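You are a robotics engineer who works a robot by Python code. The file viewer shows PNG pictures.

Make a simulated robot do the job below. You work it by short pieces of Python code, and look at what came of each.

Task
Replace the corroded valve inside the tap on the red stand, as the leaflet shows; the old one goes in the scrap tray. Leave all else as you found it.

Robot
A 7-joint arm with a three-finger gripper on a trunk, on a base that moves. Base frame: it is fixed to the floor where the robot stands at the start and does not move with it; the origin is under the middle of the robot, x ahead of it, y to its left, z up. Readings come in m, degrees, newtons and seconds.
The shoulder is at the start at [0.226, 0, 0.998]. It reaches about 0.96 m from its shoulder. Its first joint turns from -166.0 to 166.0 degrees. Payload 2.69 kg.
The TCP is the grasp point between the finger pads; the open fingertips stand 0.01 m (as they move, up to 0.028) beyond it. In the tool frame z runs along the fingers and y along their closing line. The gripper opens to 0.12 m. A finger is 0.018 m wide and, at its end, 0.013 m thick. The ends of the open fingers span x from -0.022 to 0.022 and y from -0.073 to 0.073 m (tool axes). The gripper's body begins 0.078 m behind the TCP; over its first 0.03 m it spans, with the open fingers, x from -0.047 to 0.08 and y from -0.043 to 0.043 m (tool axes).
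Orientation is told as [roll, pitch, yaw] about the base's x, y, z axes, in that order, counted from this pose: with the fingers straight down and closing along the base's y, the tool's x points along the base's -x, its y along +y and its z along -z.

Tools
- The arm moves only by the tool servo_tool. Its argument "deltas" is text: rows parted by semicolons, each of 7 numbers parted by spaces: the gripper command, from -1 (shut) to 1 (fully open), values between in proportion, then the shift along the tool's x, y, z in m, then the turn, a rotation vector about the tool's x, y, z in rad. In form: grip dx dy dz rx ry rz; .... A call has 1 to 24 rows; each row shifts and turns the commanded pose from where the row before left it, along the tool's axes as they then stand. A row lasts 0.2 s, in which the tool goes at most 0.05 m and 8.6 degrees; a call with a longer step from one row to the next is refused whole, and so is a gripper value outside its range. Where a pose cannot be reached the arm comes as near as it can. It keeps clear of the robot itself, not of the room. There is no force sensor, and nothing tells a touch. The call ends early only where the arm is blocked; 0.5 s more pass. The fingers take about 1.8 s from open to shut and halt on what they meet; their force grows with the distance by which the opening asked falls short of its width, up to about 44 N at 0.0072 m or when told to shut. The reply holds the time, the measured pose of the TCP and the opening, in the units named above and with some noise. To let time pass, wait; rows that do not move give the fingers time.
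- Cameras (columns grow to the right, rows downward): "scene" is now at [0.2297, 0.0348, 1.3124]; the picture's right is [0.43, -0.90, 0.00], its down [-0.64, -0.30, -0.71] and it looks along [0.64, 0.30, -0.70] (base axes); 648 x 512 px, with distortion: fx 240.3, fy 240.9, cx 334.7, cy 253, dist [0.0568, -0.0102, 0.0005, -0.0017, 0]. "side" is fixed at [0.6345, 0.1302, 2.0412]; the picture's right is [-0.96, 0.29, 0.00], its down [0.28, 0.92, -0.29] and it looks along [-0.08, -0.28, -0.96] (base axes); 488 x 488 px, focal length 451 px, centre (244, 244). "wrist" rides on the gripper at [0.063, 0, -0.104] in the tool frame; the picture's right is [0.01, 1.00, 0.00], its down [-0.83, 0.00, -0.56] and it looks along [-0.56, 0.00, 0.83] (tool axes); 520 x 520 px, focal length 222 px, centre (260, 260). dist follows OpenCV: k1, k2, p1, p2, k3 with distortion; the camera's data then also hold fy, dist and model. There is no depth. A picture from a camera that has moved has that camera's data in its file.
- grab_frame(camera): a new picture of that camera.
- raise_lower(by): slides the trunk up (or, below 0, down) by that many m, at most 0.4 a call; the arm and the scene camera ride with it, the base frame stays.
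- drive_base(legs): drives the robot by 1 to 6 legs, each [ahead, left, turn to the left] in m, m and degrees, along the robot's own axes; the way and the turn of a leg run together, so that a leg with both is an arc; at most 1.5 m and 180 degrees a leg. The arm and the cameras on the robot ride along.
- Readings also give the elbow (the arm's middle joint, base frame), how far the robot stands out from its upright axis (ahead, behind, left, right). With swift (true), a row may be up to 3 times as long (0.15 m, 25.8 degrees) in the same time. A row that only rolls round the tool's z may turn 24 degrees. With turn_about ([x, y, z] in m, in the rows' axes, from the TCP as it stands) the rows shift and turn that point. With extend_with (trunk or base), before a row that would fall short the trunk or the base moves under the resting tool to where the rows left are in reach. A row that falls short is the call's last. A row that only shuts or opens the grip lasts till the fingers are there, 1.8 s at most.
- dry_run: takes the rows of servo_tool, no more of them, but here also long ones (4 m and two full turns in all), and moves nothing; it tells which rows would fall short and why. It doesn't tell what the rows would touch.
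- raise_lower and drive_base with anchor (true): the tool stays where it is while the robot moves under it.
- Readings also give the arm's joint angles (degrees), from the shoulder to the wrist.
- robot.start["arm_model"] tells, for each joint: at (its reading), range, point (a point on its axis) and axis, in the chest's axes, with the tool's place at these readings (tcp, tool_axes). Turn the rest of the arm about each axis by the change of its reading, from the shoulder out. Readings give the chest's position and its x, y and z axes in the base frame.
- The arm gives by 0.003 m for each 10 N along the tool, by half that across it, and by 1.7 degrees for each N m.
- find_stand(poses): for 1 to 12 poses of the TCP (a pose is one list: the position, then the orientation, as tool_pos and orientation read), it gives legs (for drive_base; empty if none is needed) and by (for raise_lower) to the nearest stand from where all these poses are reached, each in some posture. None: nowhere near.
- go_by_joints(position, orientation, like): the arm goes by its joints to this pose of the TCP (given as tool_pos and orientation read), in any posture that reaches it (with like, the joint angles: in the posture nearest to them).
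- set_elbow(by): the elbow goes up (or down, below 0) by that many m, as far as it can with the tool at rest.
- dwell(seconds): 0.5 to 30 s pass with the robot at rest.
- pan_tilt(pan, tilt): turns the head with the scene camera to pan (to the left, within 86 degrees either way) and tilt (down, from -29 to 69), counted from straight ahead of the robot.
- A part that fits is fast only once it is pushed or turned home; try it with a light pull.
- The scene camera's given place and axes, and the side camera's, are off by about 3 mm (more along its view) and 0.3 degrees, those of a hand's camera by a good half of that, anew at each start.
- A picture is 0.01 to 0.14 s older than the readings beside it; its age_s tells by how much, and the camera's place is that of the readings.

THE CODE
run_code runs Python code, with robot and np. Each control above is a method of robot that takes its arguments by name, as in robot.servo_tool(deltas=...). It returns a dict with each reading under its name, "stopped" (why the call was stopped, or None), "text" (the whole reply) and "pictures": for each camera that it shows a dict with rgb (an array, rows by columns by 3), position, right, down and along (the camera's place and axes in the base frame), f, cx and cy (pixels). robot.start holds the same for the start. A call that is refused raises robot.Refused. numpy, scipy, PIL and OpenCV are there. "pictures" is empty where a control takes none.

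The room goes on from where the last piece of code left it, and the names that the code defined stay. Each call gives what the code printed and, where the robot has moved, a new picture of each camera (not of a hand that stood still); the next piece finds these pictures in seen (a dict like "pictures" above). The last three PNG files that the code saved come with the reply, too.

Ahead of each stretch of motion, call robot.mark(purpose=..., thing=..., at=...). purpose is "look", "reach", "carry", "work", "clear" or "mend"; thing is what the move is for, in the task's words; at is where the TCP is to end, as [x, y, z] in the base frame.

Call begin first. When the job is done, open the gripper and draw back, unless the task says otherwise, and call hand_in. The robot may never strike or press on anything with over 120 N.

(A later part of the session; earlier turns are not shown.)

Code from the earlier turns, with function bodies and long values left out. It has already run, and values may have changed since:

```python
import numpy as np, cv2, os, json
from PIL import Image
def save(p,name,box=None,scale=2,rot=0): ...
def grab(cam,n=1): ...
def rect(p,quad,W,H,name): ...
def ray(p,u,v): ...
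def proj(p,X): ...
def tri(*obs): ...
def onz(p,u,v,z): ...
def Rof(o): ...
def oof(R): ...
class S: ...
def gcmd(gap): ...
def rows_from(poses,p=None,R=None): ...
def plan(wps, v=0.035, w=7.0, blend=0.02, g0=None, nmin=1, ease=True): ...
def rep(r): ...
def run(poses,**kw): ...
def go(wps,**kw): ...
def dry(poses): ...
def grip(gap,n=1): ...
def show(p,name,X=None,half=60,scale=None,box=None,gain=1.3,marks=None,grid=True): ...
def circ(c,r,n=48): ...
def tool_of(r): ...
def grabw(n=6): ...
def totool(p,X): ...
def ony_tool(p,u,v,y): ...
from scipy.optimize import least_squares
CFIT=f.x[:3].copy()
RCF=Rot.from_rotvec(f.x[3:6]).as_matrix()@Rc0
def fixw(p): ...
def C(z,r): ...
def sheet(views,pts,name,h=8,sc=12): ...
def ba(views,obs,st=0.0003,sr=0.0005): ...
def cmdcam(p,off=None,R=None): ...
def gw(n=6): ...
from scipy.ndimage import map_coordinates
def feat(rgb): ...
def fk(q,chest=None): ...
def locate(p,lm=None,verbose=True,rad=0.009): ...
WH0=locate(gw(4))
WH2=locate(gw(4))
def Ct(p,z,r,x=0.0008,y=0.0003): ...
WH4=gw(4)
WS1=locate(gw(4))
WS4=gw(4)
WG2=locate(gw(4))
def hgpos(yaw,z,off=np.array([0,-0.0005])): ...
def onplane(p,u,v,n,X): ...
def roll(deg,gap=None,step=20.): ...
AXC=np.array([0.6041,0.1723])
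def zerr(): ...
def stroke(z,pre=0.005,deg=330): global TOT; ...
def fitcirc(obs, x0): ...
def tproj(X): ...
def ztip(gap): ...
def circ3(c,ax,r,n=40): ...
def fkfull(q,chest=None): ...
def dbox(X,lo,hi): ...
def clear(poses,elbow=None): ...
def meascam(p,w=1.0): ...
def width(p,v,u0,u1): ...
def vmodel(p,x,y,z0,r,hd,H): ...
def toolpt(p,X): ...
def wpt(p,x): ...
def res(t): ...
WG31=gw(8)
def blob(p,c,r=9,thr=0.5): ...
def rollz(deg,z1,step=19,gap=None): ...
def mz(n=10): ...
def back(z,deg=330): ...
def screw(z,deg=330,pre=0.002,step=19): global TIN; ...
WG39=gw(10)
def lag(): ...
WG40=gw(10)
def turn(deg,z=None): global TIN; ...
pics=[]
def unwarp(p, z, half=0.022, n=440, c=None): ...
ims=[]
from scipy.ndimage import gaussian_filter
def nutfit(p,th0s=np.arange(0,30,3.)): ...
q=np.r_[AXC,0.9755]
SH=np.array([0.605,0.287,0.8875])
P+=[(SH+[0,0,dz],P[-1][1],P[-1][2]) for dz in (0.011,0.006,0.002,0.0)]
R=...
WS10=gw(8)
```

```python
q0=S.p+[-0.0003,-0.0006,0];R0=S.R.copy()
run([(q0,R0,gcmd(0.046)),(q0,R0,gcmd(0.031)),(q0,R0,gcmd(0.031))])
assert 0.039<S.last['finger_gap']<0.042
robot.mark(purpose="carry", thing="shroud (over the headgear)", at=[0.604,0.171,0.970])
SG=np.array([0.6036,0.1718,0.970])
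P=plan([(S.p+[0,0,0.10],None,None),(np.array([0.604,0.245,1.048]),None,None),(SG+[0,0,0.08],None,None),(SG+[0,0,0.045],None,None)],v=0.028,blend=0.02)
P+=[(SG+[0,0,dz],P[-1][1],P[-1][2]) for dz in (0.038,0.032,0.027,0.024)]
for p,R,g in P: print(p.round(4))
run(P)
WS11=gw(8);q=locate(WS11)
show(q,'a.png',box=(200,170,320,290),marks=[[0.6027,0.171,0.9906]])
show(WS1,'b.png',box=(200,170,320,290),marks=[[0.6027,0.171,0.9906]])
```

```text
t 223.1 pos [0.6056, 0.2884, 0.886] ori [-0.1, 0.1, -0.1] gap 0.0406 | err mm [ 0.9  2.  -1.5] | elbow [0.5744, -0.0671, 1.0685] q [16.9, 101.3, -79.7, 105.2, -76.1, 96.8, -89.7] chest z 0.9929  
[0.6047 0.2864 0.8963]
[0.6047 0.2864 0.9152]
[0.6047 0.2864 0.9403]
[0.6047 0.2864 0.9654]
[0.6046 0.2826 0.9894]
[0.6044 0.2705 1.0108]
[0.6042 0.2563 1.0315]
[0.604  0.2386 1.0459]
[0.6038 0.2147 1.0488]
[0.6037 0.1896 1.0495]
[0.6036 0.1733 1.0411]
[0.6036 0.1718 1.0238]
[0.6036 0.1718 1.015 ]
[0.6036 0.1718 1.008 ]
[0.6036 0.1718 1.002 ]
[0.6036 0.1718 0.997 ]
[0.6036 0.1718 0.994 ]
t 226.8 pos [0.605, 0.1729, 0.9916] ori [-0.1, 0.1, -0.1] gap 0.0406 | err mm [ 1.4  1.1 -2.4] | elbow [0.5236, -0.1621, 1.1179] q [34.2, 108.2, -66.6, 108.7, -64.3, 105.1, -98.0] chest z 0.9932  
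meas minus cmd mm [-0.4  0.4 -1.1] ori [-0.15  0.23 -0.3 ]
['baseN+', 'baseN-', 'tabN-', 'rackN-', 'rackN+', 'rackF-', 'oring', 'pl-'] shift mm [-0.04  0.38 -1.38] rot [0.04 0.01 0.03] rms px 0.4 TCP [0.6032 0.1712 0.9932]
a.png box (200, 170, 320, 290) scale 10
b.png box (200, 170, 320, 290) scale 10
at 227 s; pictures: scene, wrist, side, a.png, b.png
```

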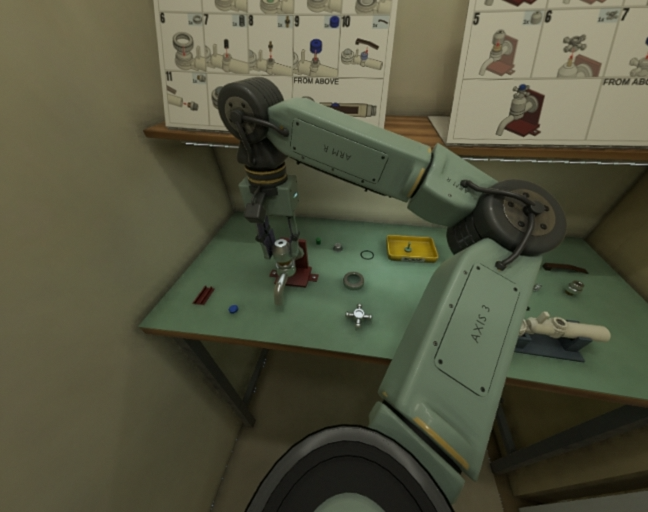

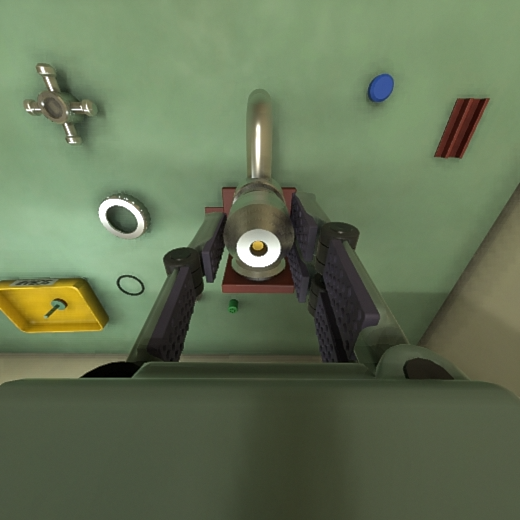

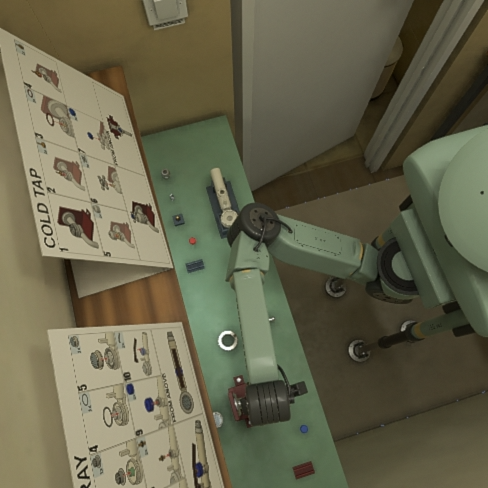

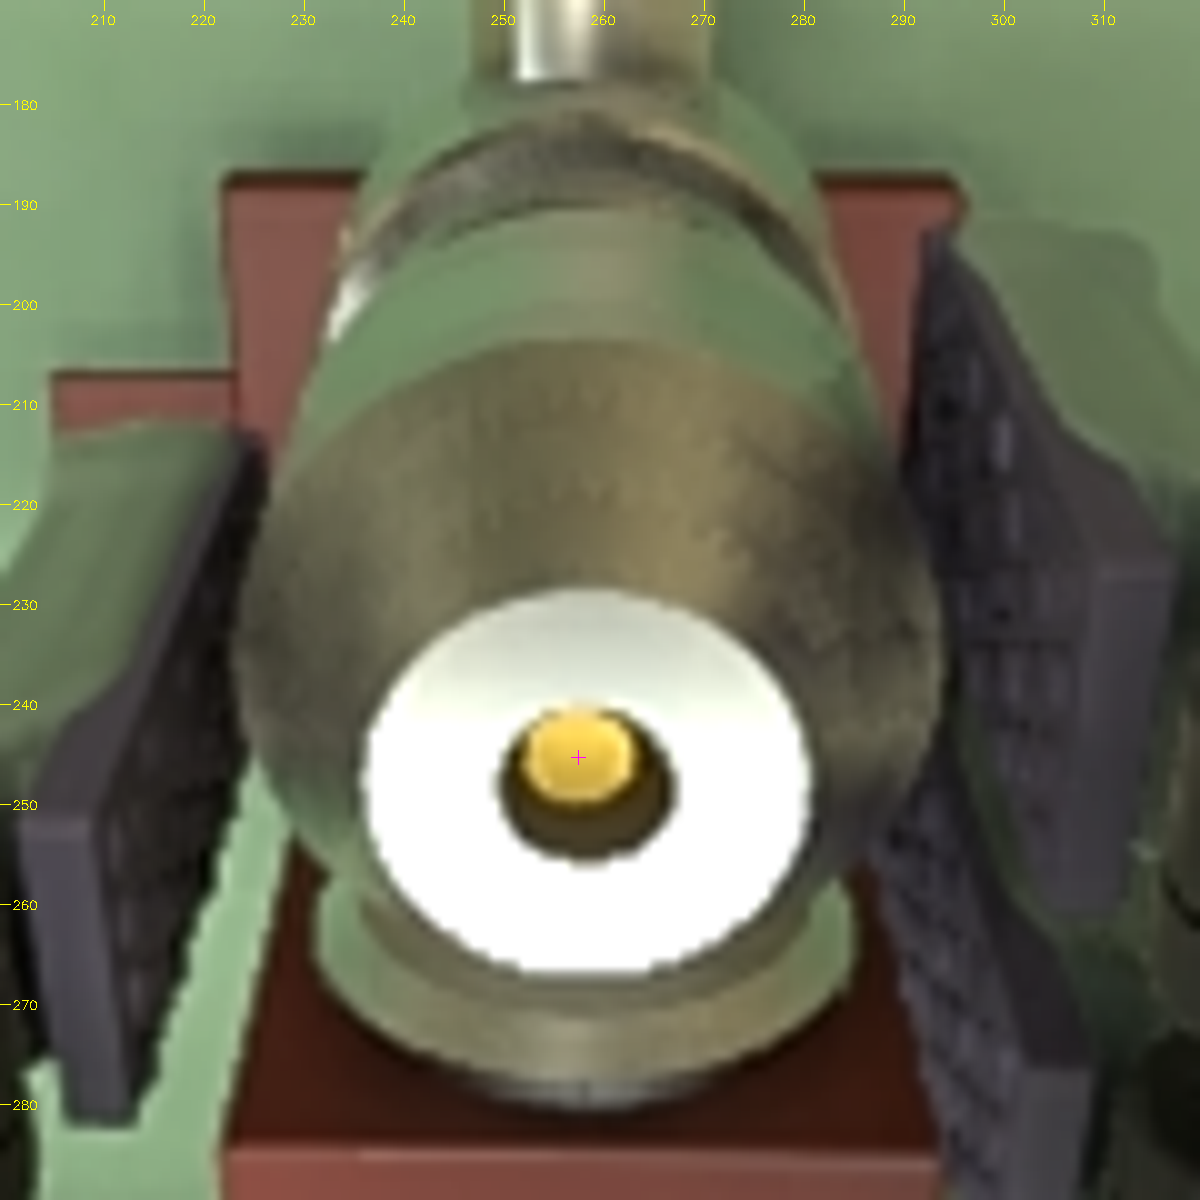

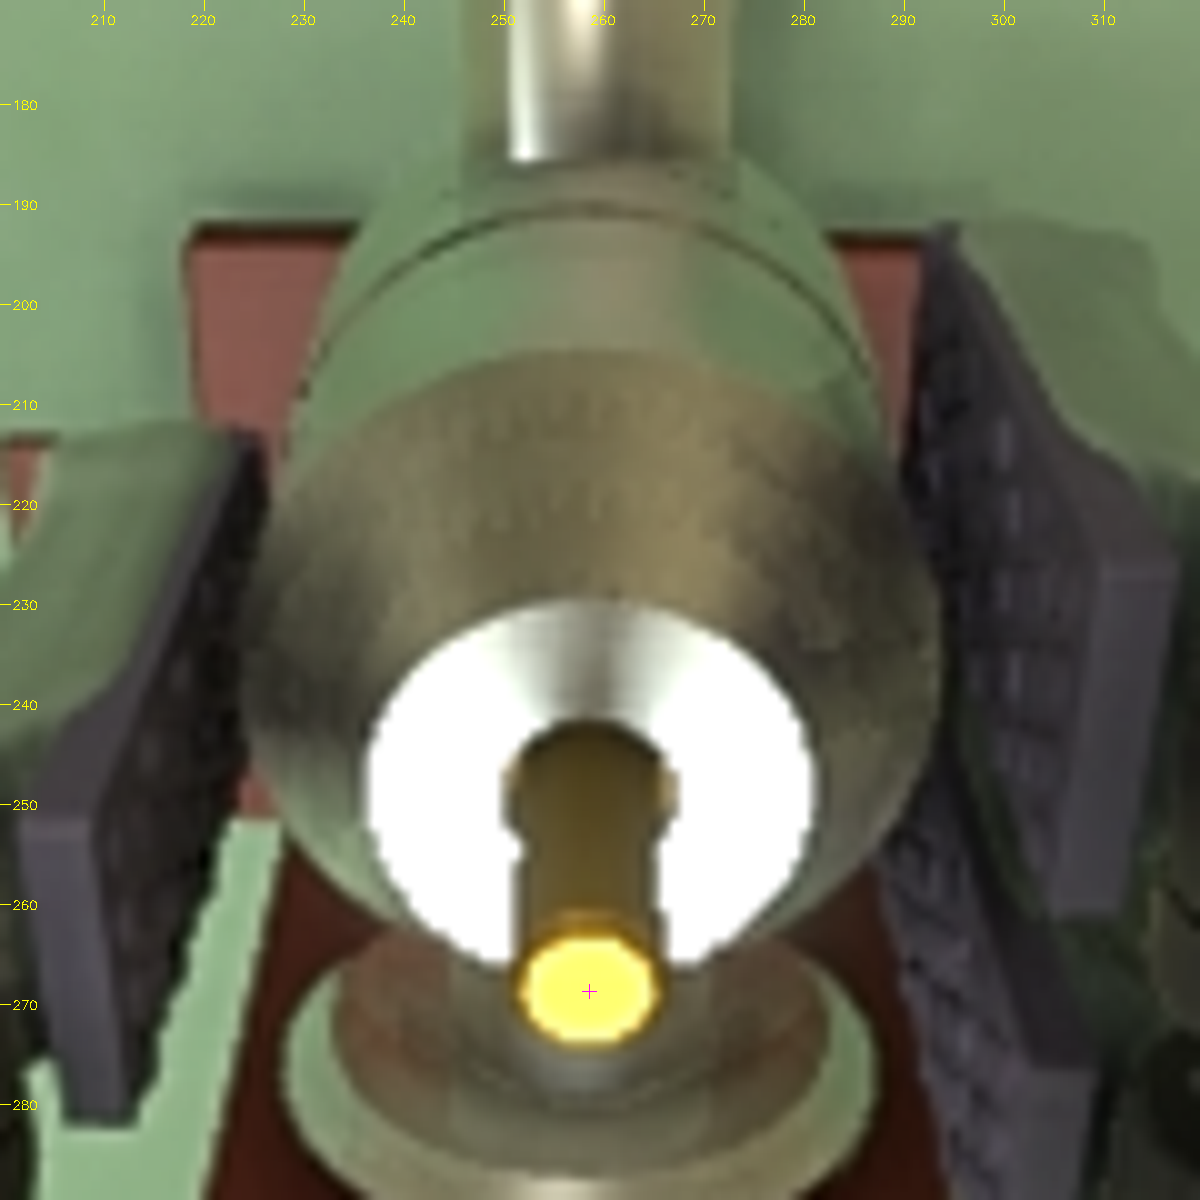

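```python
xy=np.array([0.6040,0.1714])
run([(np.r_[xy,z],R0,S.g) for z in (0.9925,0.989,0.985,0.981,0.977,0.974,0.971,0.969,0.9675)])
WS12=gw(8);q=locate(WS12)
show(q,'a.png',box=(200,170,320,290),marks=[[0.6027,0.171,0.9906]])
```

```text
t 228.7 pos [0.6038, 0.1714, 0.9699] ori [-0.1, 0.1, -0.1] gap 0.0406 | err mm [-0.2  0.   2.4] | elbow [0.5261, -0.1702, 1.1086] q [34.6, 106.4, -68.4, 110.8, -66.2, 103.4, -97.6] chest z 0.9954  
meas minus cmd mm [0.2 1.  3.1] ori [ 0.01  0.24 -0.24]
['baseN-', 'rackN-', 'rackF-', 'oring', 'pl-', 'pl+'] shift mm [0.07 0.1  3.02] rot [-0.02  0.01 -0.  ] rms px 0.2 TCP [0.6037 0.1705 0.9711]
a.png box (200, 170, 320, 290) scale 10
at 229 s; pictures: scene, wrist, side, a.png
```

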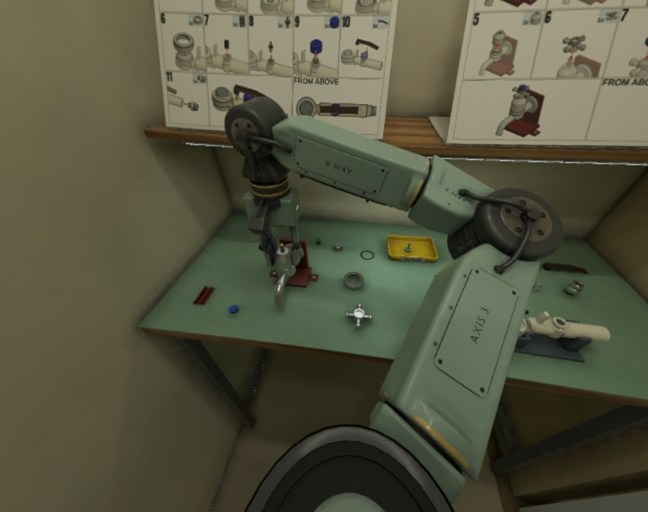

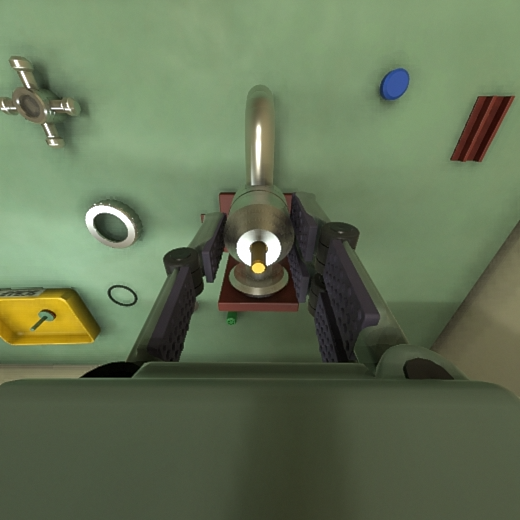

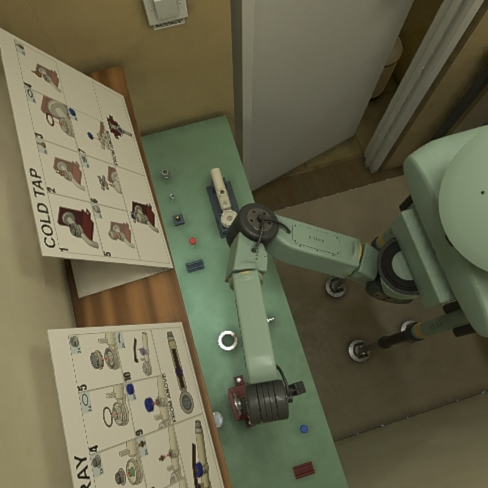

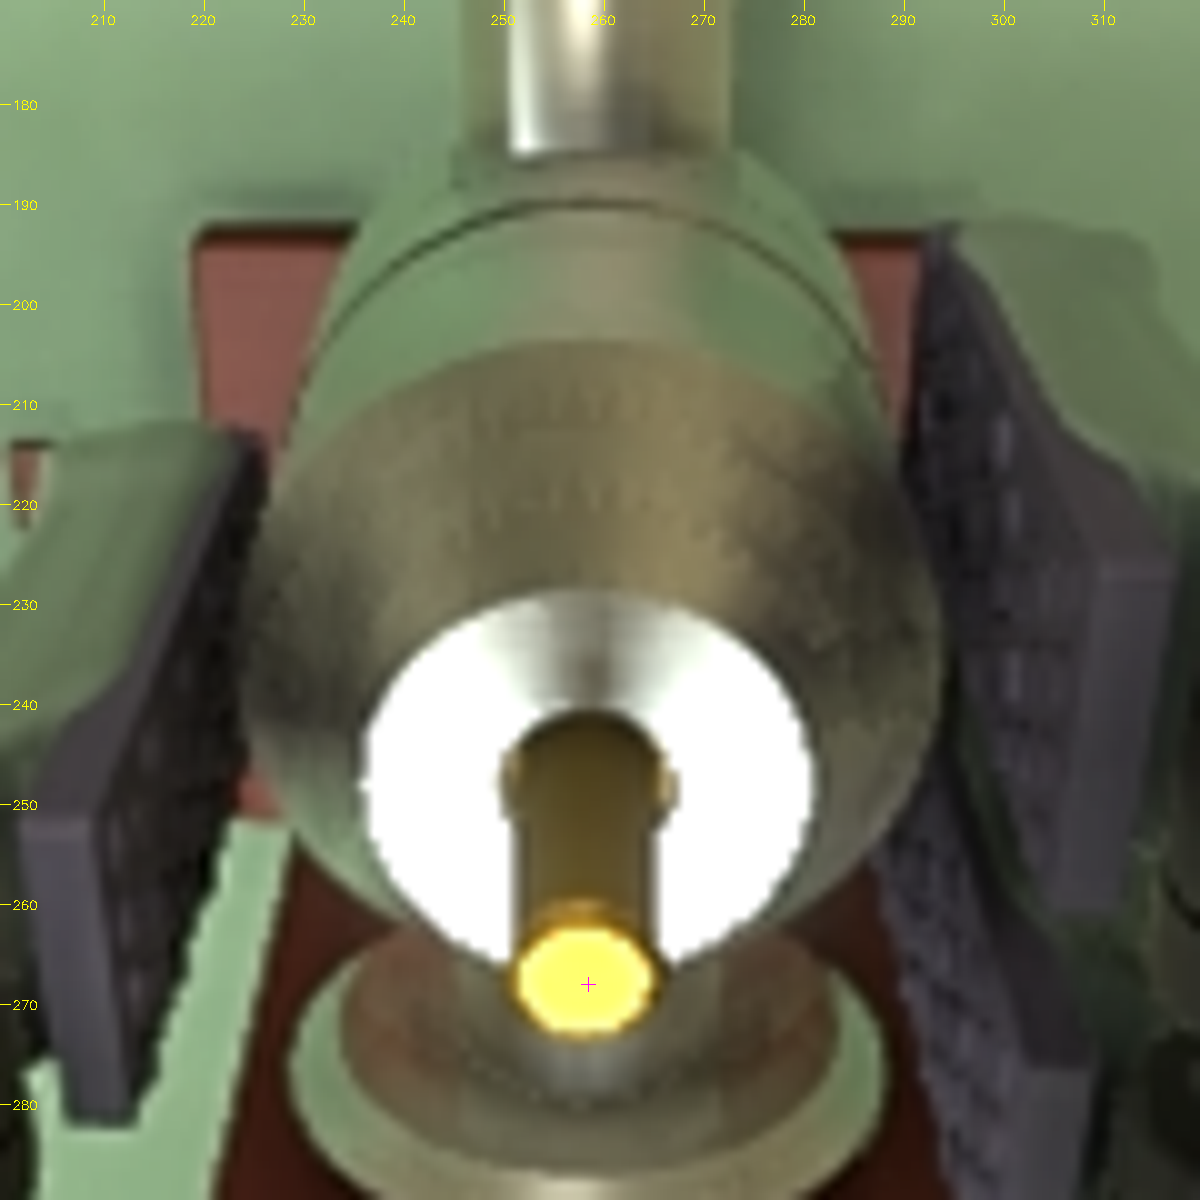

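```python
for k in ['W2','W3','W4','W5','WH0','WH1','WH2','WH3','WH4','WS0','WS1','WS2','WS3','WS4']:
    if k in globals():
        p=globals()[k];print(k,'cmd',np.round(p.get('cmd',np.zeros(3)),4),'tcp',p['tcp'].round(4),'meas',np.round(p.get('meas',np.zeros(3)),4),oof(p['R']).round(1),p.get('gap'))
for l in S.log[:32]: print(l['time'],l['tool_pos'],l['orientation'],l['finger_gap'])
show(WH0,'a.png',box=(190,160,330,300))
show(WH2,'b.png',box=(190,160,330,300))
show(q,'c.png',box=(0,30,110,160))
```

```text
W2 cmd [0.602 0.172 1.044] tcp [0.6014 0.1711 1.0441] meas [0. 0. 0.] [ 0.   0.2 -0. ] 0.0353
W3 cmd [0.6029 0.1717 1.0268] tcp [0.6028 0.1707 1.0278] meas [0. 0. 0.] [-0.   0.   0.1] 0.0183
W4 cmd [0.6029 0.1717 1.0408] tcp [0.6025 0.1707 1.0414] meas [0.6018 0.1707 1.0413] [0. 0. 0.] 0.0183
W5 cmd [0.525 0.275 0.894] tcp [0.5246 0.274  0.8946] meas [0.5239 0.2736 0.8924] [-0.   0.   0.1] 0.0183
WH0 cmd [0.6044 0.1716 1.0085] tcp [0.6037 0.1706 1.009 ] meas [0.6036 0.1707 1.0084] [-0.1  0.1  0.1] 0.0567
WH1 cmd [0.6044 0.1716 1.0185] tcp [0.6032 0.171  1.0192] meas [0.6031 0.1707 1.0191] [-0.   0.1  0.1] 0.0567
WH2 cmd [0.6044 0.1716 1.0375] tcp [0.6028 0.1709 1.038 ] meas [0.6032 0.1712 1.0365] [0.  0.1 0.1] 0.0567
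WH3 cmd [0.54  0.    0.897] tcp [ 0.5396 -0.001   0.8976] meas [0.5398 0.0009 0.8969] [0.1 0.1 0.2] 0.0567
WH4 cmd [0.54   0.     0.8803] tcp [ 0.5396 -0.001   0.8809] meas [5.393e-01 1.000e-04 8.856e-01] [ 0.  -0.   0.2] 0.0567
WS0 cmd [0.604  0.1715 1.    ] tcp [0.6035 0.1709 1.0017] meas [0.6031 0.1719 1.001 ] [0.1 0.1 0.1] 0.0572
WS1 cmd [0.6036 0.1714 0.97  ] tcp [0.6032 0.1705 0.9713] meas [0.6025 0.1712 0.9709] [0.2 0.1 0.3] 0.0403
WS2 cmd [0.6036 0.1714 0.979 ] tcp [0.6026 0.1709 0.9796] meas [0.6038 0.1708 0.9788] [0.1 0.  0.1] 0.0403
WS3 cmd [0.6036 0.1714 1.034 ] tcp [0.6031 0.1704 1.0345] meas [0.6027 0.1723 1.0357] [0.2 0.2 0.2] 0.0403
WS4 cmd [0.605  0.287  0.8865] tcp [0.6046 0.286  0.8871] meas [0.6047 0.2857 0.8868] [0.1 0.  0.2] 0.0403
4.7 [0.5448, 0.2011, 1.055] [-0.1, 0.1, 0.0] 0.0597
6.1 [0.6021, 0.1728, 1.0432] [0.0, 0.1, 0.1] 0.0353
7.8 [0.6042, 0.172, 1.0259] [0.0, 0.0, 0.1] 0.0276
8.8 [0.604, 0.1713, 1.026] [0.0, 0.0, 0.1] 0.0183
10.1 [0.6014, 0.172, 1.0406] [0.0, 0.0, 0.1] 0.0183
12.5 [0.5237, 0.2748, 0.8919] [0.0, 0.0, 0.1] 0.0183
13.6 [0.5229, 0.2745, 0.8832] [-0.1, 0.0, 0.1] 0.0183
14.8 [0.5231, 0.2744, 0.8831] [-0.2, 0.0, 0.1] 0.0297
17.3 [0.602, 0.171, 1.0276] [0.0, 0.1, 0.1] 0.0743
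18.9 [0.6046, 0.1718, 1.0062] [-0.1, 0.1, 0.1] 0.068
19.9 [0.6046, 0.1717, 1.0065] [-0.1, 0.0, 0.0] 0.0567
21.2 [0.6034, 0.1719, 1.0169] [-0.1, 0.0, 0.1] 0.0567
22.6 [0.6041, 0.1722, 1.0361] [-0.1, 0.1, 0.1] 0.0567
25.2 [0.541, 0.001, 0.8977] [0.0, 0.1, 0.1] 0.0567
26.5 [0.5406, 0.0015, 0.8832] [-0.1, 0.0, 0.1] 0.0567
27.7 [0.5394, 0.0012, 0.8797] [-0.1, 0.0, 0.1] 0.0675
30.6 [0.6032, 0.171, 0.9998] [0.1, 0.0, 0.1] 0.0572
31.9 [0.6028, 0.1724, 0.9679] [0.1, 0.0, 0.1] 0.0526
32.9 [0.6027, 0.1725, 0.9679] [0.1, 0.0, 0.2] 0.0403
34.2 [0.6038, 0.1713, 0.9772] [0.1, 0.0, 0.1] 0.0403
35.9 [0.6032, 0.1711, 1.0337] [0.1, 0.0, 0.1] 0.0403
38.2 [0.6048, 0.2885, 0.8986] [0.1, 0.0, 0.1] 0.0403
39.5 [0.6059, 0.2877, 0.8863] [0.1, 0.0, 0.1] 0.0403
40.7 [0.6059, 0.2876, 0.8863] [0.1, 0.0, 0.1] 0.0517
42.5 [0.5948, 0.2513, 1.0187] [0.4, -0.3, 0.2] 0.0505
44.7 [0.6037, 0.1707, 1.0039] [-0.1, 0.0, 0.3] 0.0441
46.0 [0.6032, 0.1719, 0.974] [-0.1, -0.1, -0.1] 0.0398
47.0 [0.6039, 0.171, 0.9726] [-0.2, -0.1, 0.0] 0.0296
48.2 [0.6035, 0.1713, 0.9725] [-0.1, 0.3, -0.1] 0.0296
50.1 [0.6051, 0.172, 0.9739] [0.0, 0.0, 29.9] 0.0287
52.0 [0.6052, 0.1723, 0.9741] [-0.1, 0.1, 69.8] 0.0287
53.0 [0.6044, 0.1734, 0.9724] [-0.1, -0.2, 69.8] 0.0412
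a.png box (190, 160, 330, 300) scale 8
b.png box (190, 160, 330, 300) scale 8
c.png box (0, 30, 110, 160) scale 10
at 229 s; pictures: a.png, b.png, c.png
```

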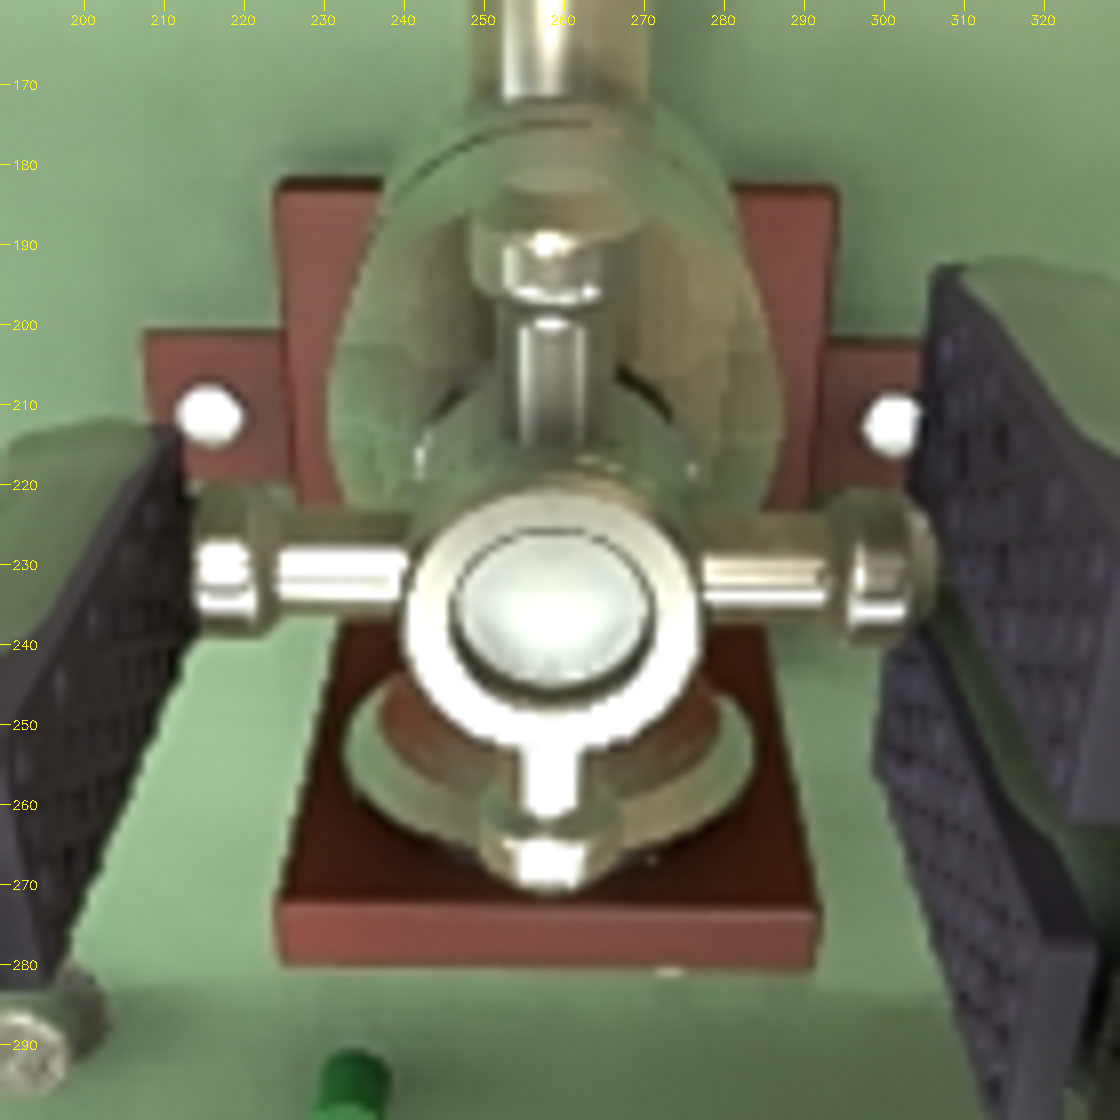

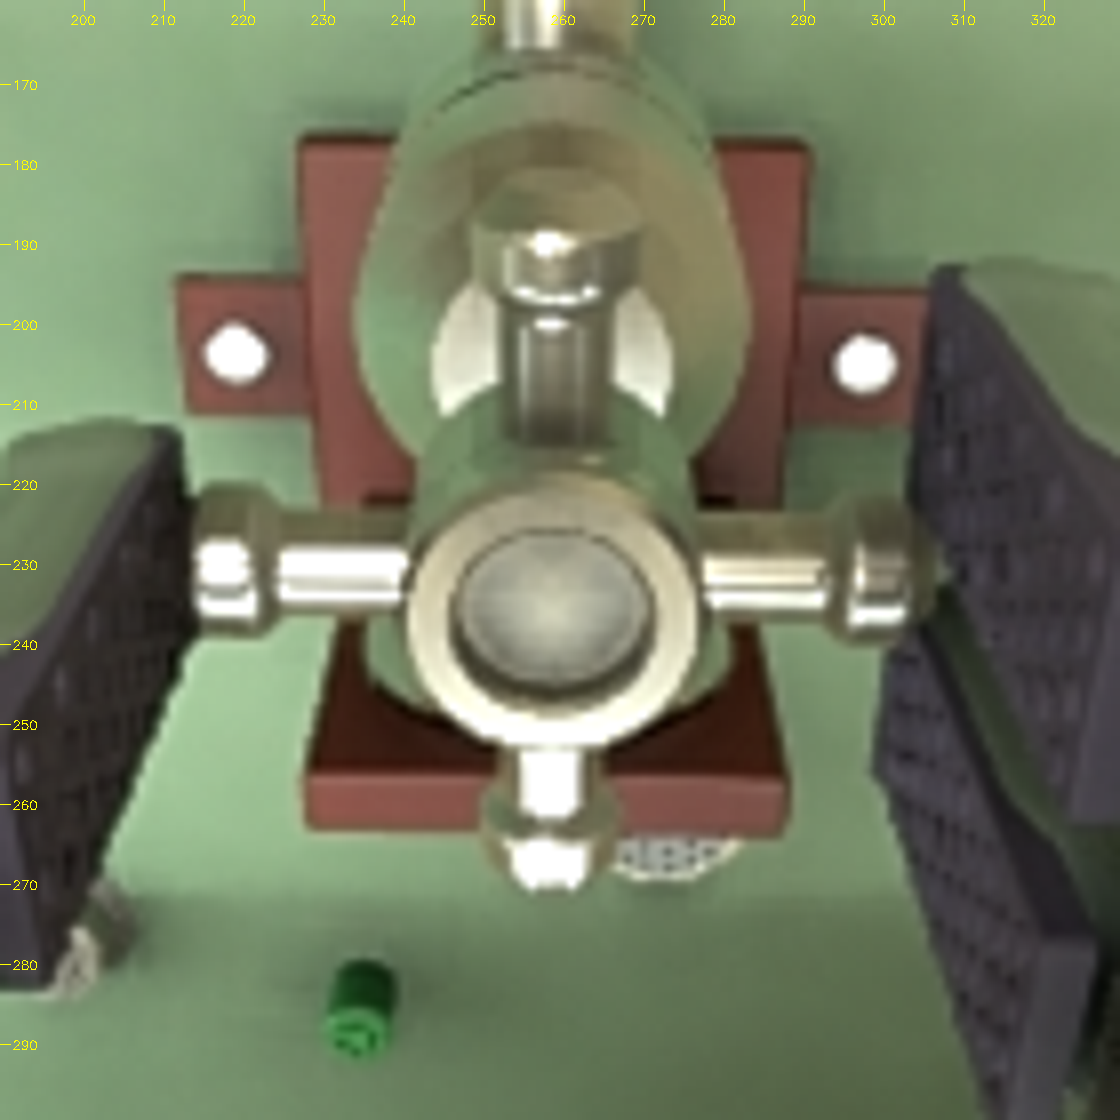

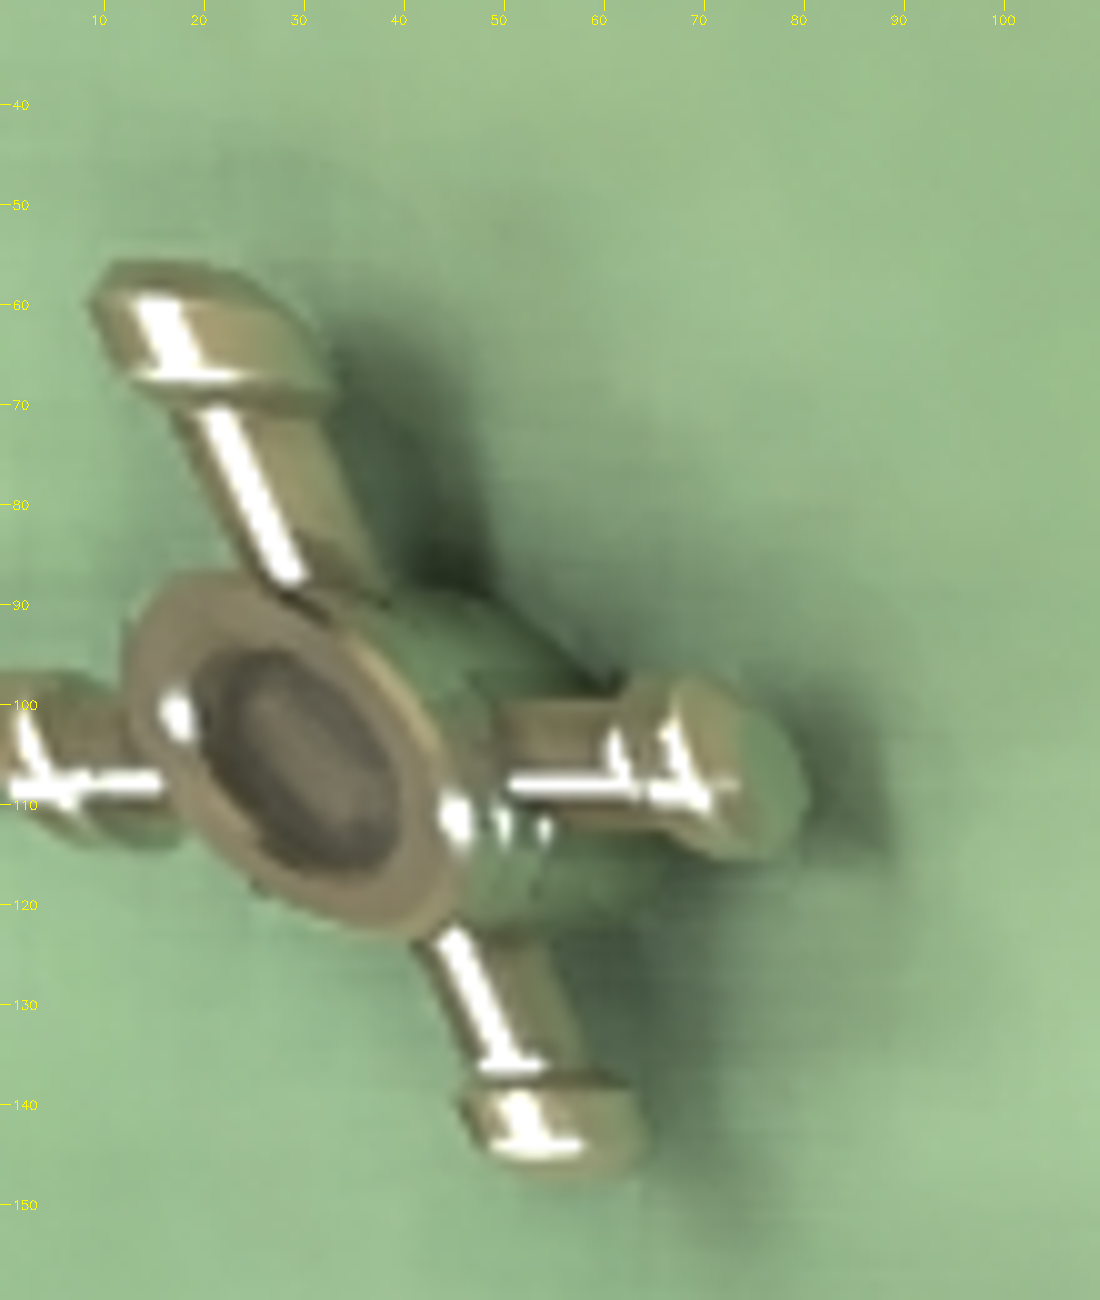

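```python
robot.mark(purpose="clear", thing="shroud", at=[0.604,0.171,1.03])
run([(np.r_[xy,0.9695],R0,gcmd(0.044)),(np.r_[xy,0.970],R0,gcmd(0.052))])
robot.mark(purpose="reach", thing="cross handle", at=[0.54,0.0,0.884])
HD=np.array([0.54,-0.0005,0.8848])
P=plan([(np.r_[xy,1.04],None,0.062),(np.array([0.575,0.09,1.03]),None,0.07),(HD+[0,0,0.07],None,0.07),(HD+[0,0,0.018],None,0.068)],v=0.032,blend=0.02)
P+=[(HD+[0,0,dz],P[-1][1],P[-1][2]) for dz in (0.011,0.006,0.002,0.0)]
for p,R,g in P: print(p.round(4))
run(P)
WH10=gw(8)
show(WH10,'a.png',box=(190,160,330,300))
show(WH4,'b.png',box=(190,160,330,300))
```

```text
t 229.5 pos [0.6046, 0.1714, 0.9691] ori [-0.1, 0.1, -0.1] gap 0.052 | err mm [ 0.6  0.  -0.9] | elbow [0.5251, -0.1708, 1.1071] q [34.8, 106.4, -68.4, 110.9, -66.3, 103.4, -97.7] chest z 0.9951  
[0.604  0.1714 0.9804]
[0.604  0.1714 1.0026]
[0.6034 0.1697 1.0301]
[0.5967 0.151  1.0375]
[0.5868 0.1233 1.0341]
[0.5771 0.096  1.0294]
[0.5682 0.0725 1.0155]
[0.5598 0.0507 0.9973]
[0.5514 0.0289 0.9792]
[0.5433 0.0079 0.9606]
[ 5.400e-01 -5.000e-04  9.354e-01]
[ 5.400e-01 -5.000e-04  9.132e-01]
[ 5.400e-01 -5.000e-04  9.028e-01]
[ 5.400e-01 -5.000e-04  8.958e-01]
[ 5.400e-01 -5.000e-04  8.908e-01]
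[ 5.400e-01 -5.000e-04  8.868e-01]
[ 5.400e-01 -5.000e-04  8.848e-01]
t 233.2 pos [0.5398, 0.0004, 0.883] ori [0.0, 0.1, -0.1] gap 0.0689 | err mm [-0.2  0.9 -1.8] | elbow [0.3762, -0.3177, 1.0738] q [70.2, 100.8, -71.1, 135.7, -69.0, 95.1, -111.6] chest z 0.9948  
meas minus cmd mm [ 0.3  0.8 -2.5] ori [-0.08 -0.01 -0.21]
a.png box (190, 160, 330, 300) scale 8
b.png box (190, 160, 330, 300) scale 8
at 233 s; pictures: scene, wrist, side, a.png, b.png
```

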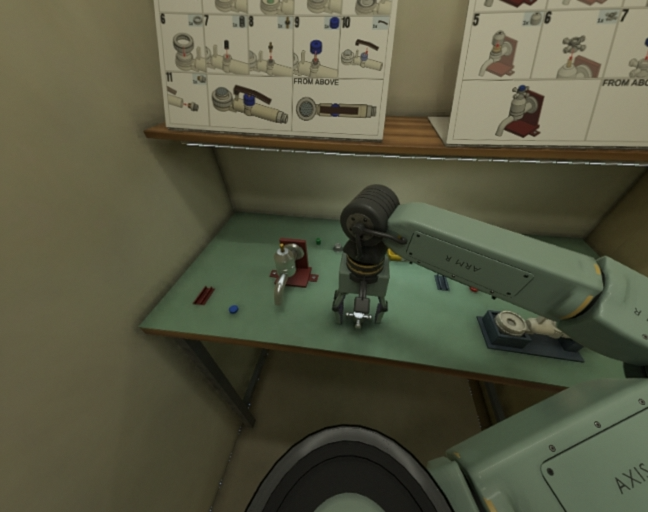

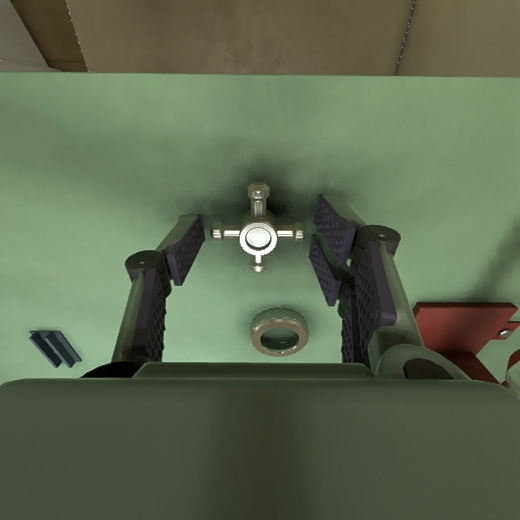

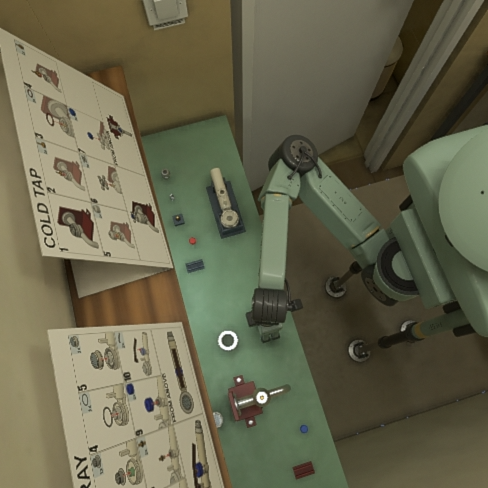

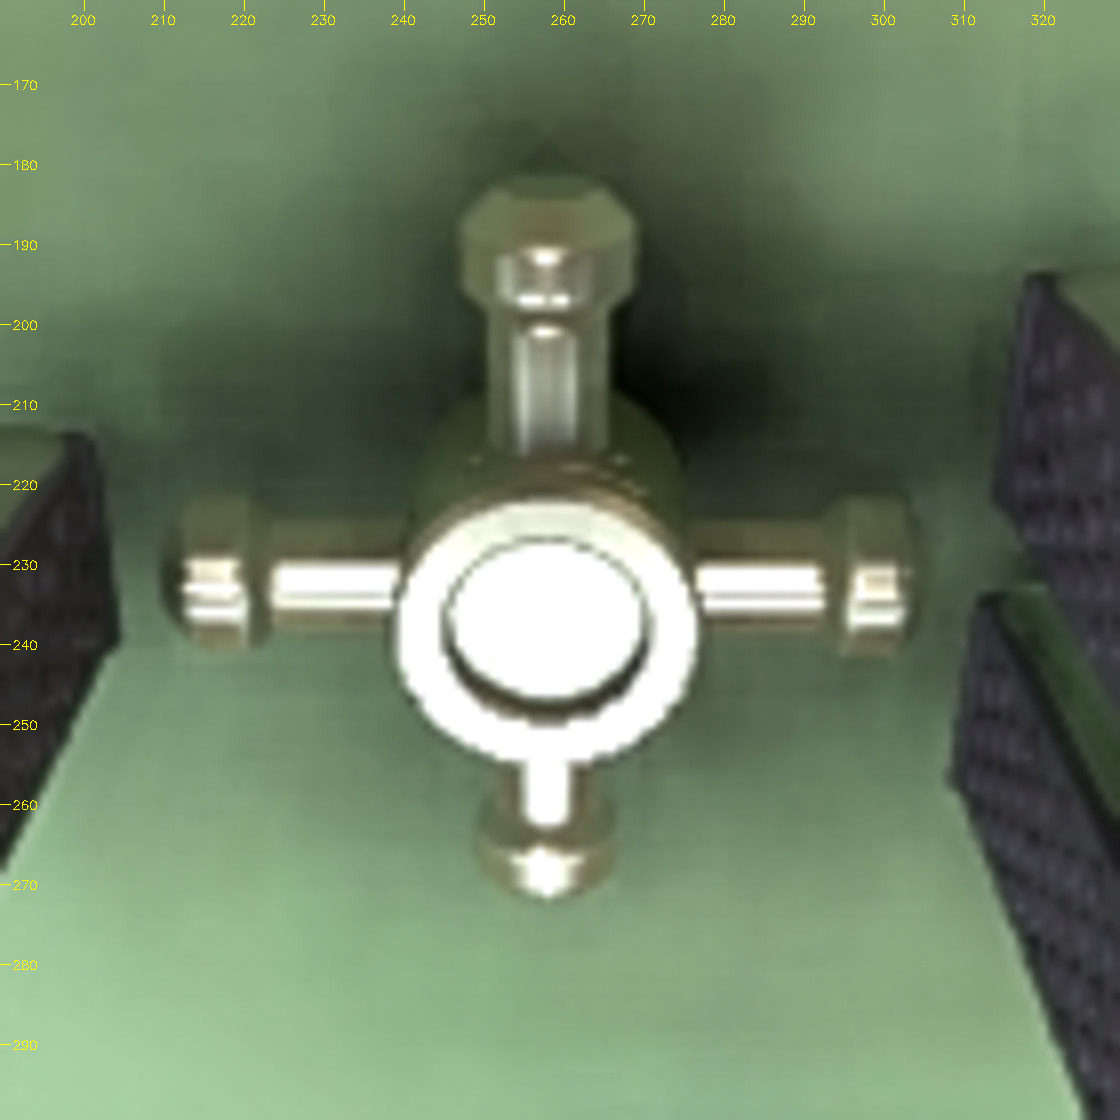

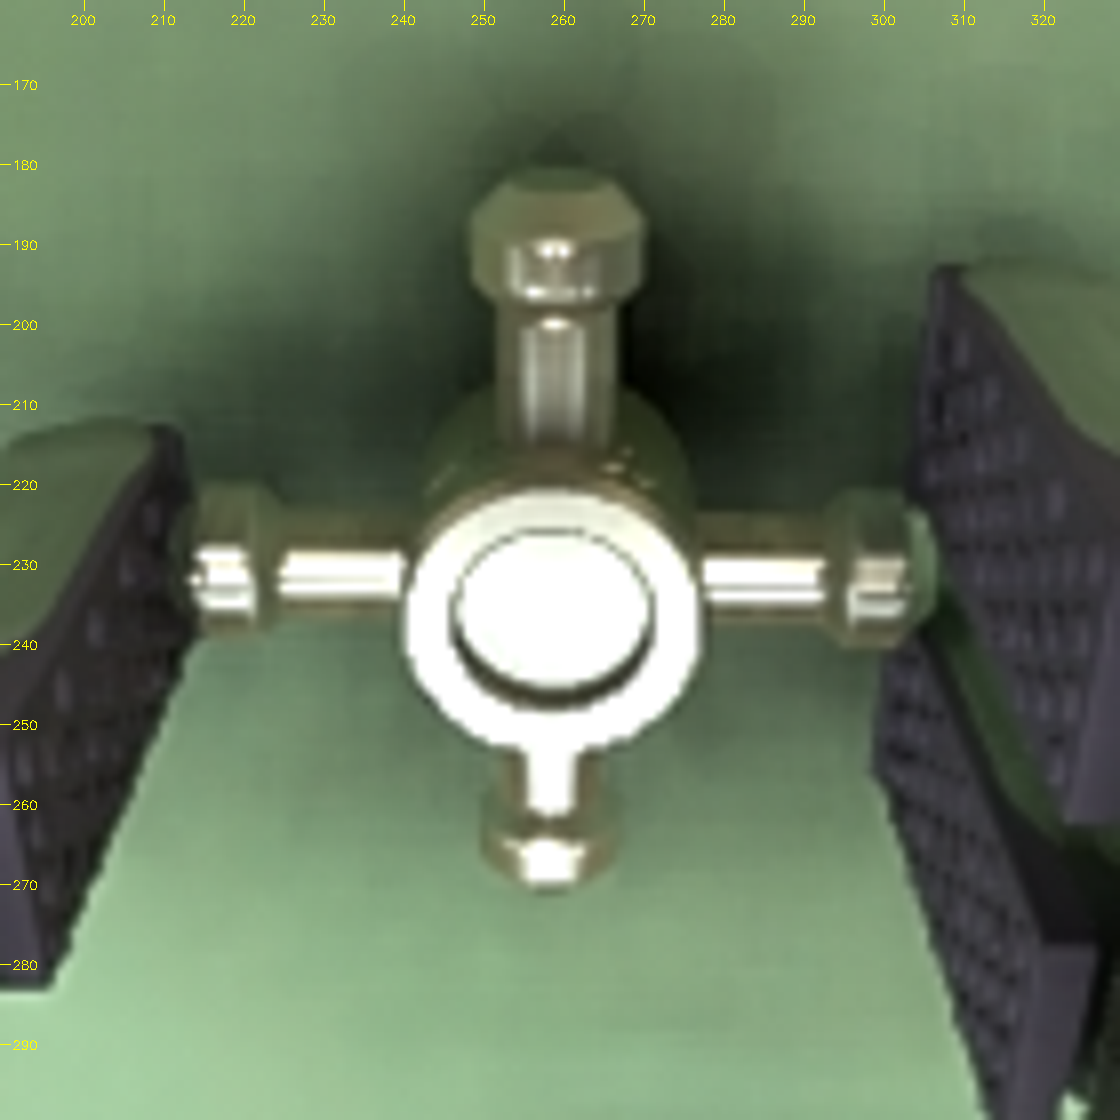

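```python
q0=S.p+[0.0002,-0.0003,0.001];R0=S.R.copy()
run([(q0,R0,gcmd(0.062)),(q0,R0,gcmd(0.047)),(q0,R0,gcmd(0.047))])
assert 0.055<S.last['finger_gap']<0.059
WH11=gw(6)
robot.mark(purpose="carry", thing="cross handle (onto the spindle)", at=[0.604,0.172,1.009])
HGs=np.array([0.6044,0.1716,1.0085])
P=plan([(S.p+[0,0,0.06],None,None),(np.array([0.575,0.085,1.048]),None,None),(HGs+[0,0,0.045],None,None),(HGs+[0,0,0.033],None,None)],v=0.032,blend=0.025)
P+=[(HGs+[0,0,dz],P[-1][1],P[-1][2]) for dz in (0.029,0.025,0.022,0.020)]
for p,R,g in P: print(p.round(4))
run(P)
WH12=gw(8);q=locate(WH12);qh=locate(WH0)
show(q,'a.png',box=(190,160,330,300))
def shift(a,b,box):
    # shift of picture b against a inside box (px), with scale
    A=cv2.cvtColor(np.clip(a['rgb'],0,255).astype(np.float32),cv2.COLOR_RGB2GRAY);B=cv2.cvtColor(np.clip(b['rgb'],0,255).astype(np.float32),cv2.COLOR_RGB2GRAY)
    uu,vv=np.meshgrid(np.arange(box[0],box[2]),np.arange(box[1],box[3]));c=np.array([uu.mean(),vv.mean()])
    gm=lambda I:np.hypot(*np.gradient(gaussian_filter(np.log(I+20),0.7)))
    A=gm(A);B=gm(B);T=A[vv,uu].ravel();T=(T-T.mean())/T.std()
    def f(t):
        I=map_coordinates(B,[(vv-c[1])*(1+t[2]/100)+c[1]+t[1],(uu-c[0])*(1+t[2]/100)+c[0]+t[0]],order=3).ravel();return (I-I.mean())/I.std()-T
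    r=min((least_squares(f,[0,s,0]) for s in (-1.5,0,1.5)),key=lambda r:r.cost);return r.x.round(2),round(1-r.cost/len(T),2)
print(shift(WH0,WH12,(243,223,274,251)),shift(WH2,WH12,(243,223,274,251)),shift(WH4,WH11,(243,223,274,251)))
```

```text
t 234.3 pos [0.54, 0.0006, 0.8834] ori [-0.1, 0.0, -0.1] gap 0.0565 | err mm [-0.2  1.4 -2.4] | elbow [0.3778, -0.3189, 1.0689] q [70.3, 100.8, -70.9, 135.6, -68.9, 95.2, -111.8] chest z 0.9949  
meas minus cmd mm [-0.6  0.3 -1.6] ori [-0.09 -0.08 -0.14]
[ 5.402e-01 -8.000e-04  8.961e-01]
[ 5.402e-01 -8.000e-04  9.183e-01]
[0.5421 0.0038 0.946 ]
[0.5482 0.0189 0.9692]
[0.5556 0.0373 0.9912]
[0.5631 0.0557 1.0131]
[0.5706 0.0742 1.0346]
[0.579  0.0969 1.0476]
[0.5883 0.1243 1.0505]
[0.5978 0.1522 1.0523]
[0.6041 0.1709 1.051 ]
[0.6044 0.1716 1.0415]
[0.6044 0.1716 1.0375]
[0.6044 0.1716 1.0335]
[0.6044 0.1716 1.0305]
[0.6044 0.1716 1.0285]
t 237.8 pos [0.6052, 0.1716, 1.0269] ori [0.0, 0.0, -0.2] gap 0.0565 | err mm [ 0.8  0.  -1.6] | elbow [0.4984, -0.16, 1.1728] q [36.6, 117.4, -68.2, 104.7, -57.4, 101.7, -103.0] chest z 0.9945  
meas minus cmd mm [ 1.6  1.4 -0.9] ori [-0.07 -0.08 -0.28]
['baseN+', 'baseN-', 'tabN-', 'rackN-', 'rackN+', 'rackF-', 'pl-', 'pl+'] shift mm [ 0.85  0.08 -0.32] rot [ 0.   -0.    0.01] rms px 0.09 TCP [0.6049 0.1707 1.0288]
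['baseN+', 'baseN-', 'tabN-', 'rackN-', 'rackN+', 'rackF-', 'pl-', 'pl+'] shift mm [-0.04  0.01  0.01] rot [-0.   -0.01 -0.01] rms px 0.12 TCP [0.6036 0.1706 1.009 ]
a.png box (190, 160, 330, 300) scale 8
(array([-0.03,  0.22, -0.05]), np.float32(0.96)) (array([-0.02,  0.32, -0.27]), np.float32(0.87)) (array([-0.11,  0.23,  0.41]), np.float32(0.99))
at 238 s; pictures: scene, wrist, side, a.png
```

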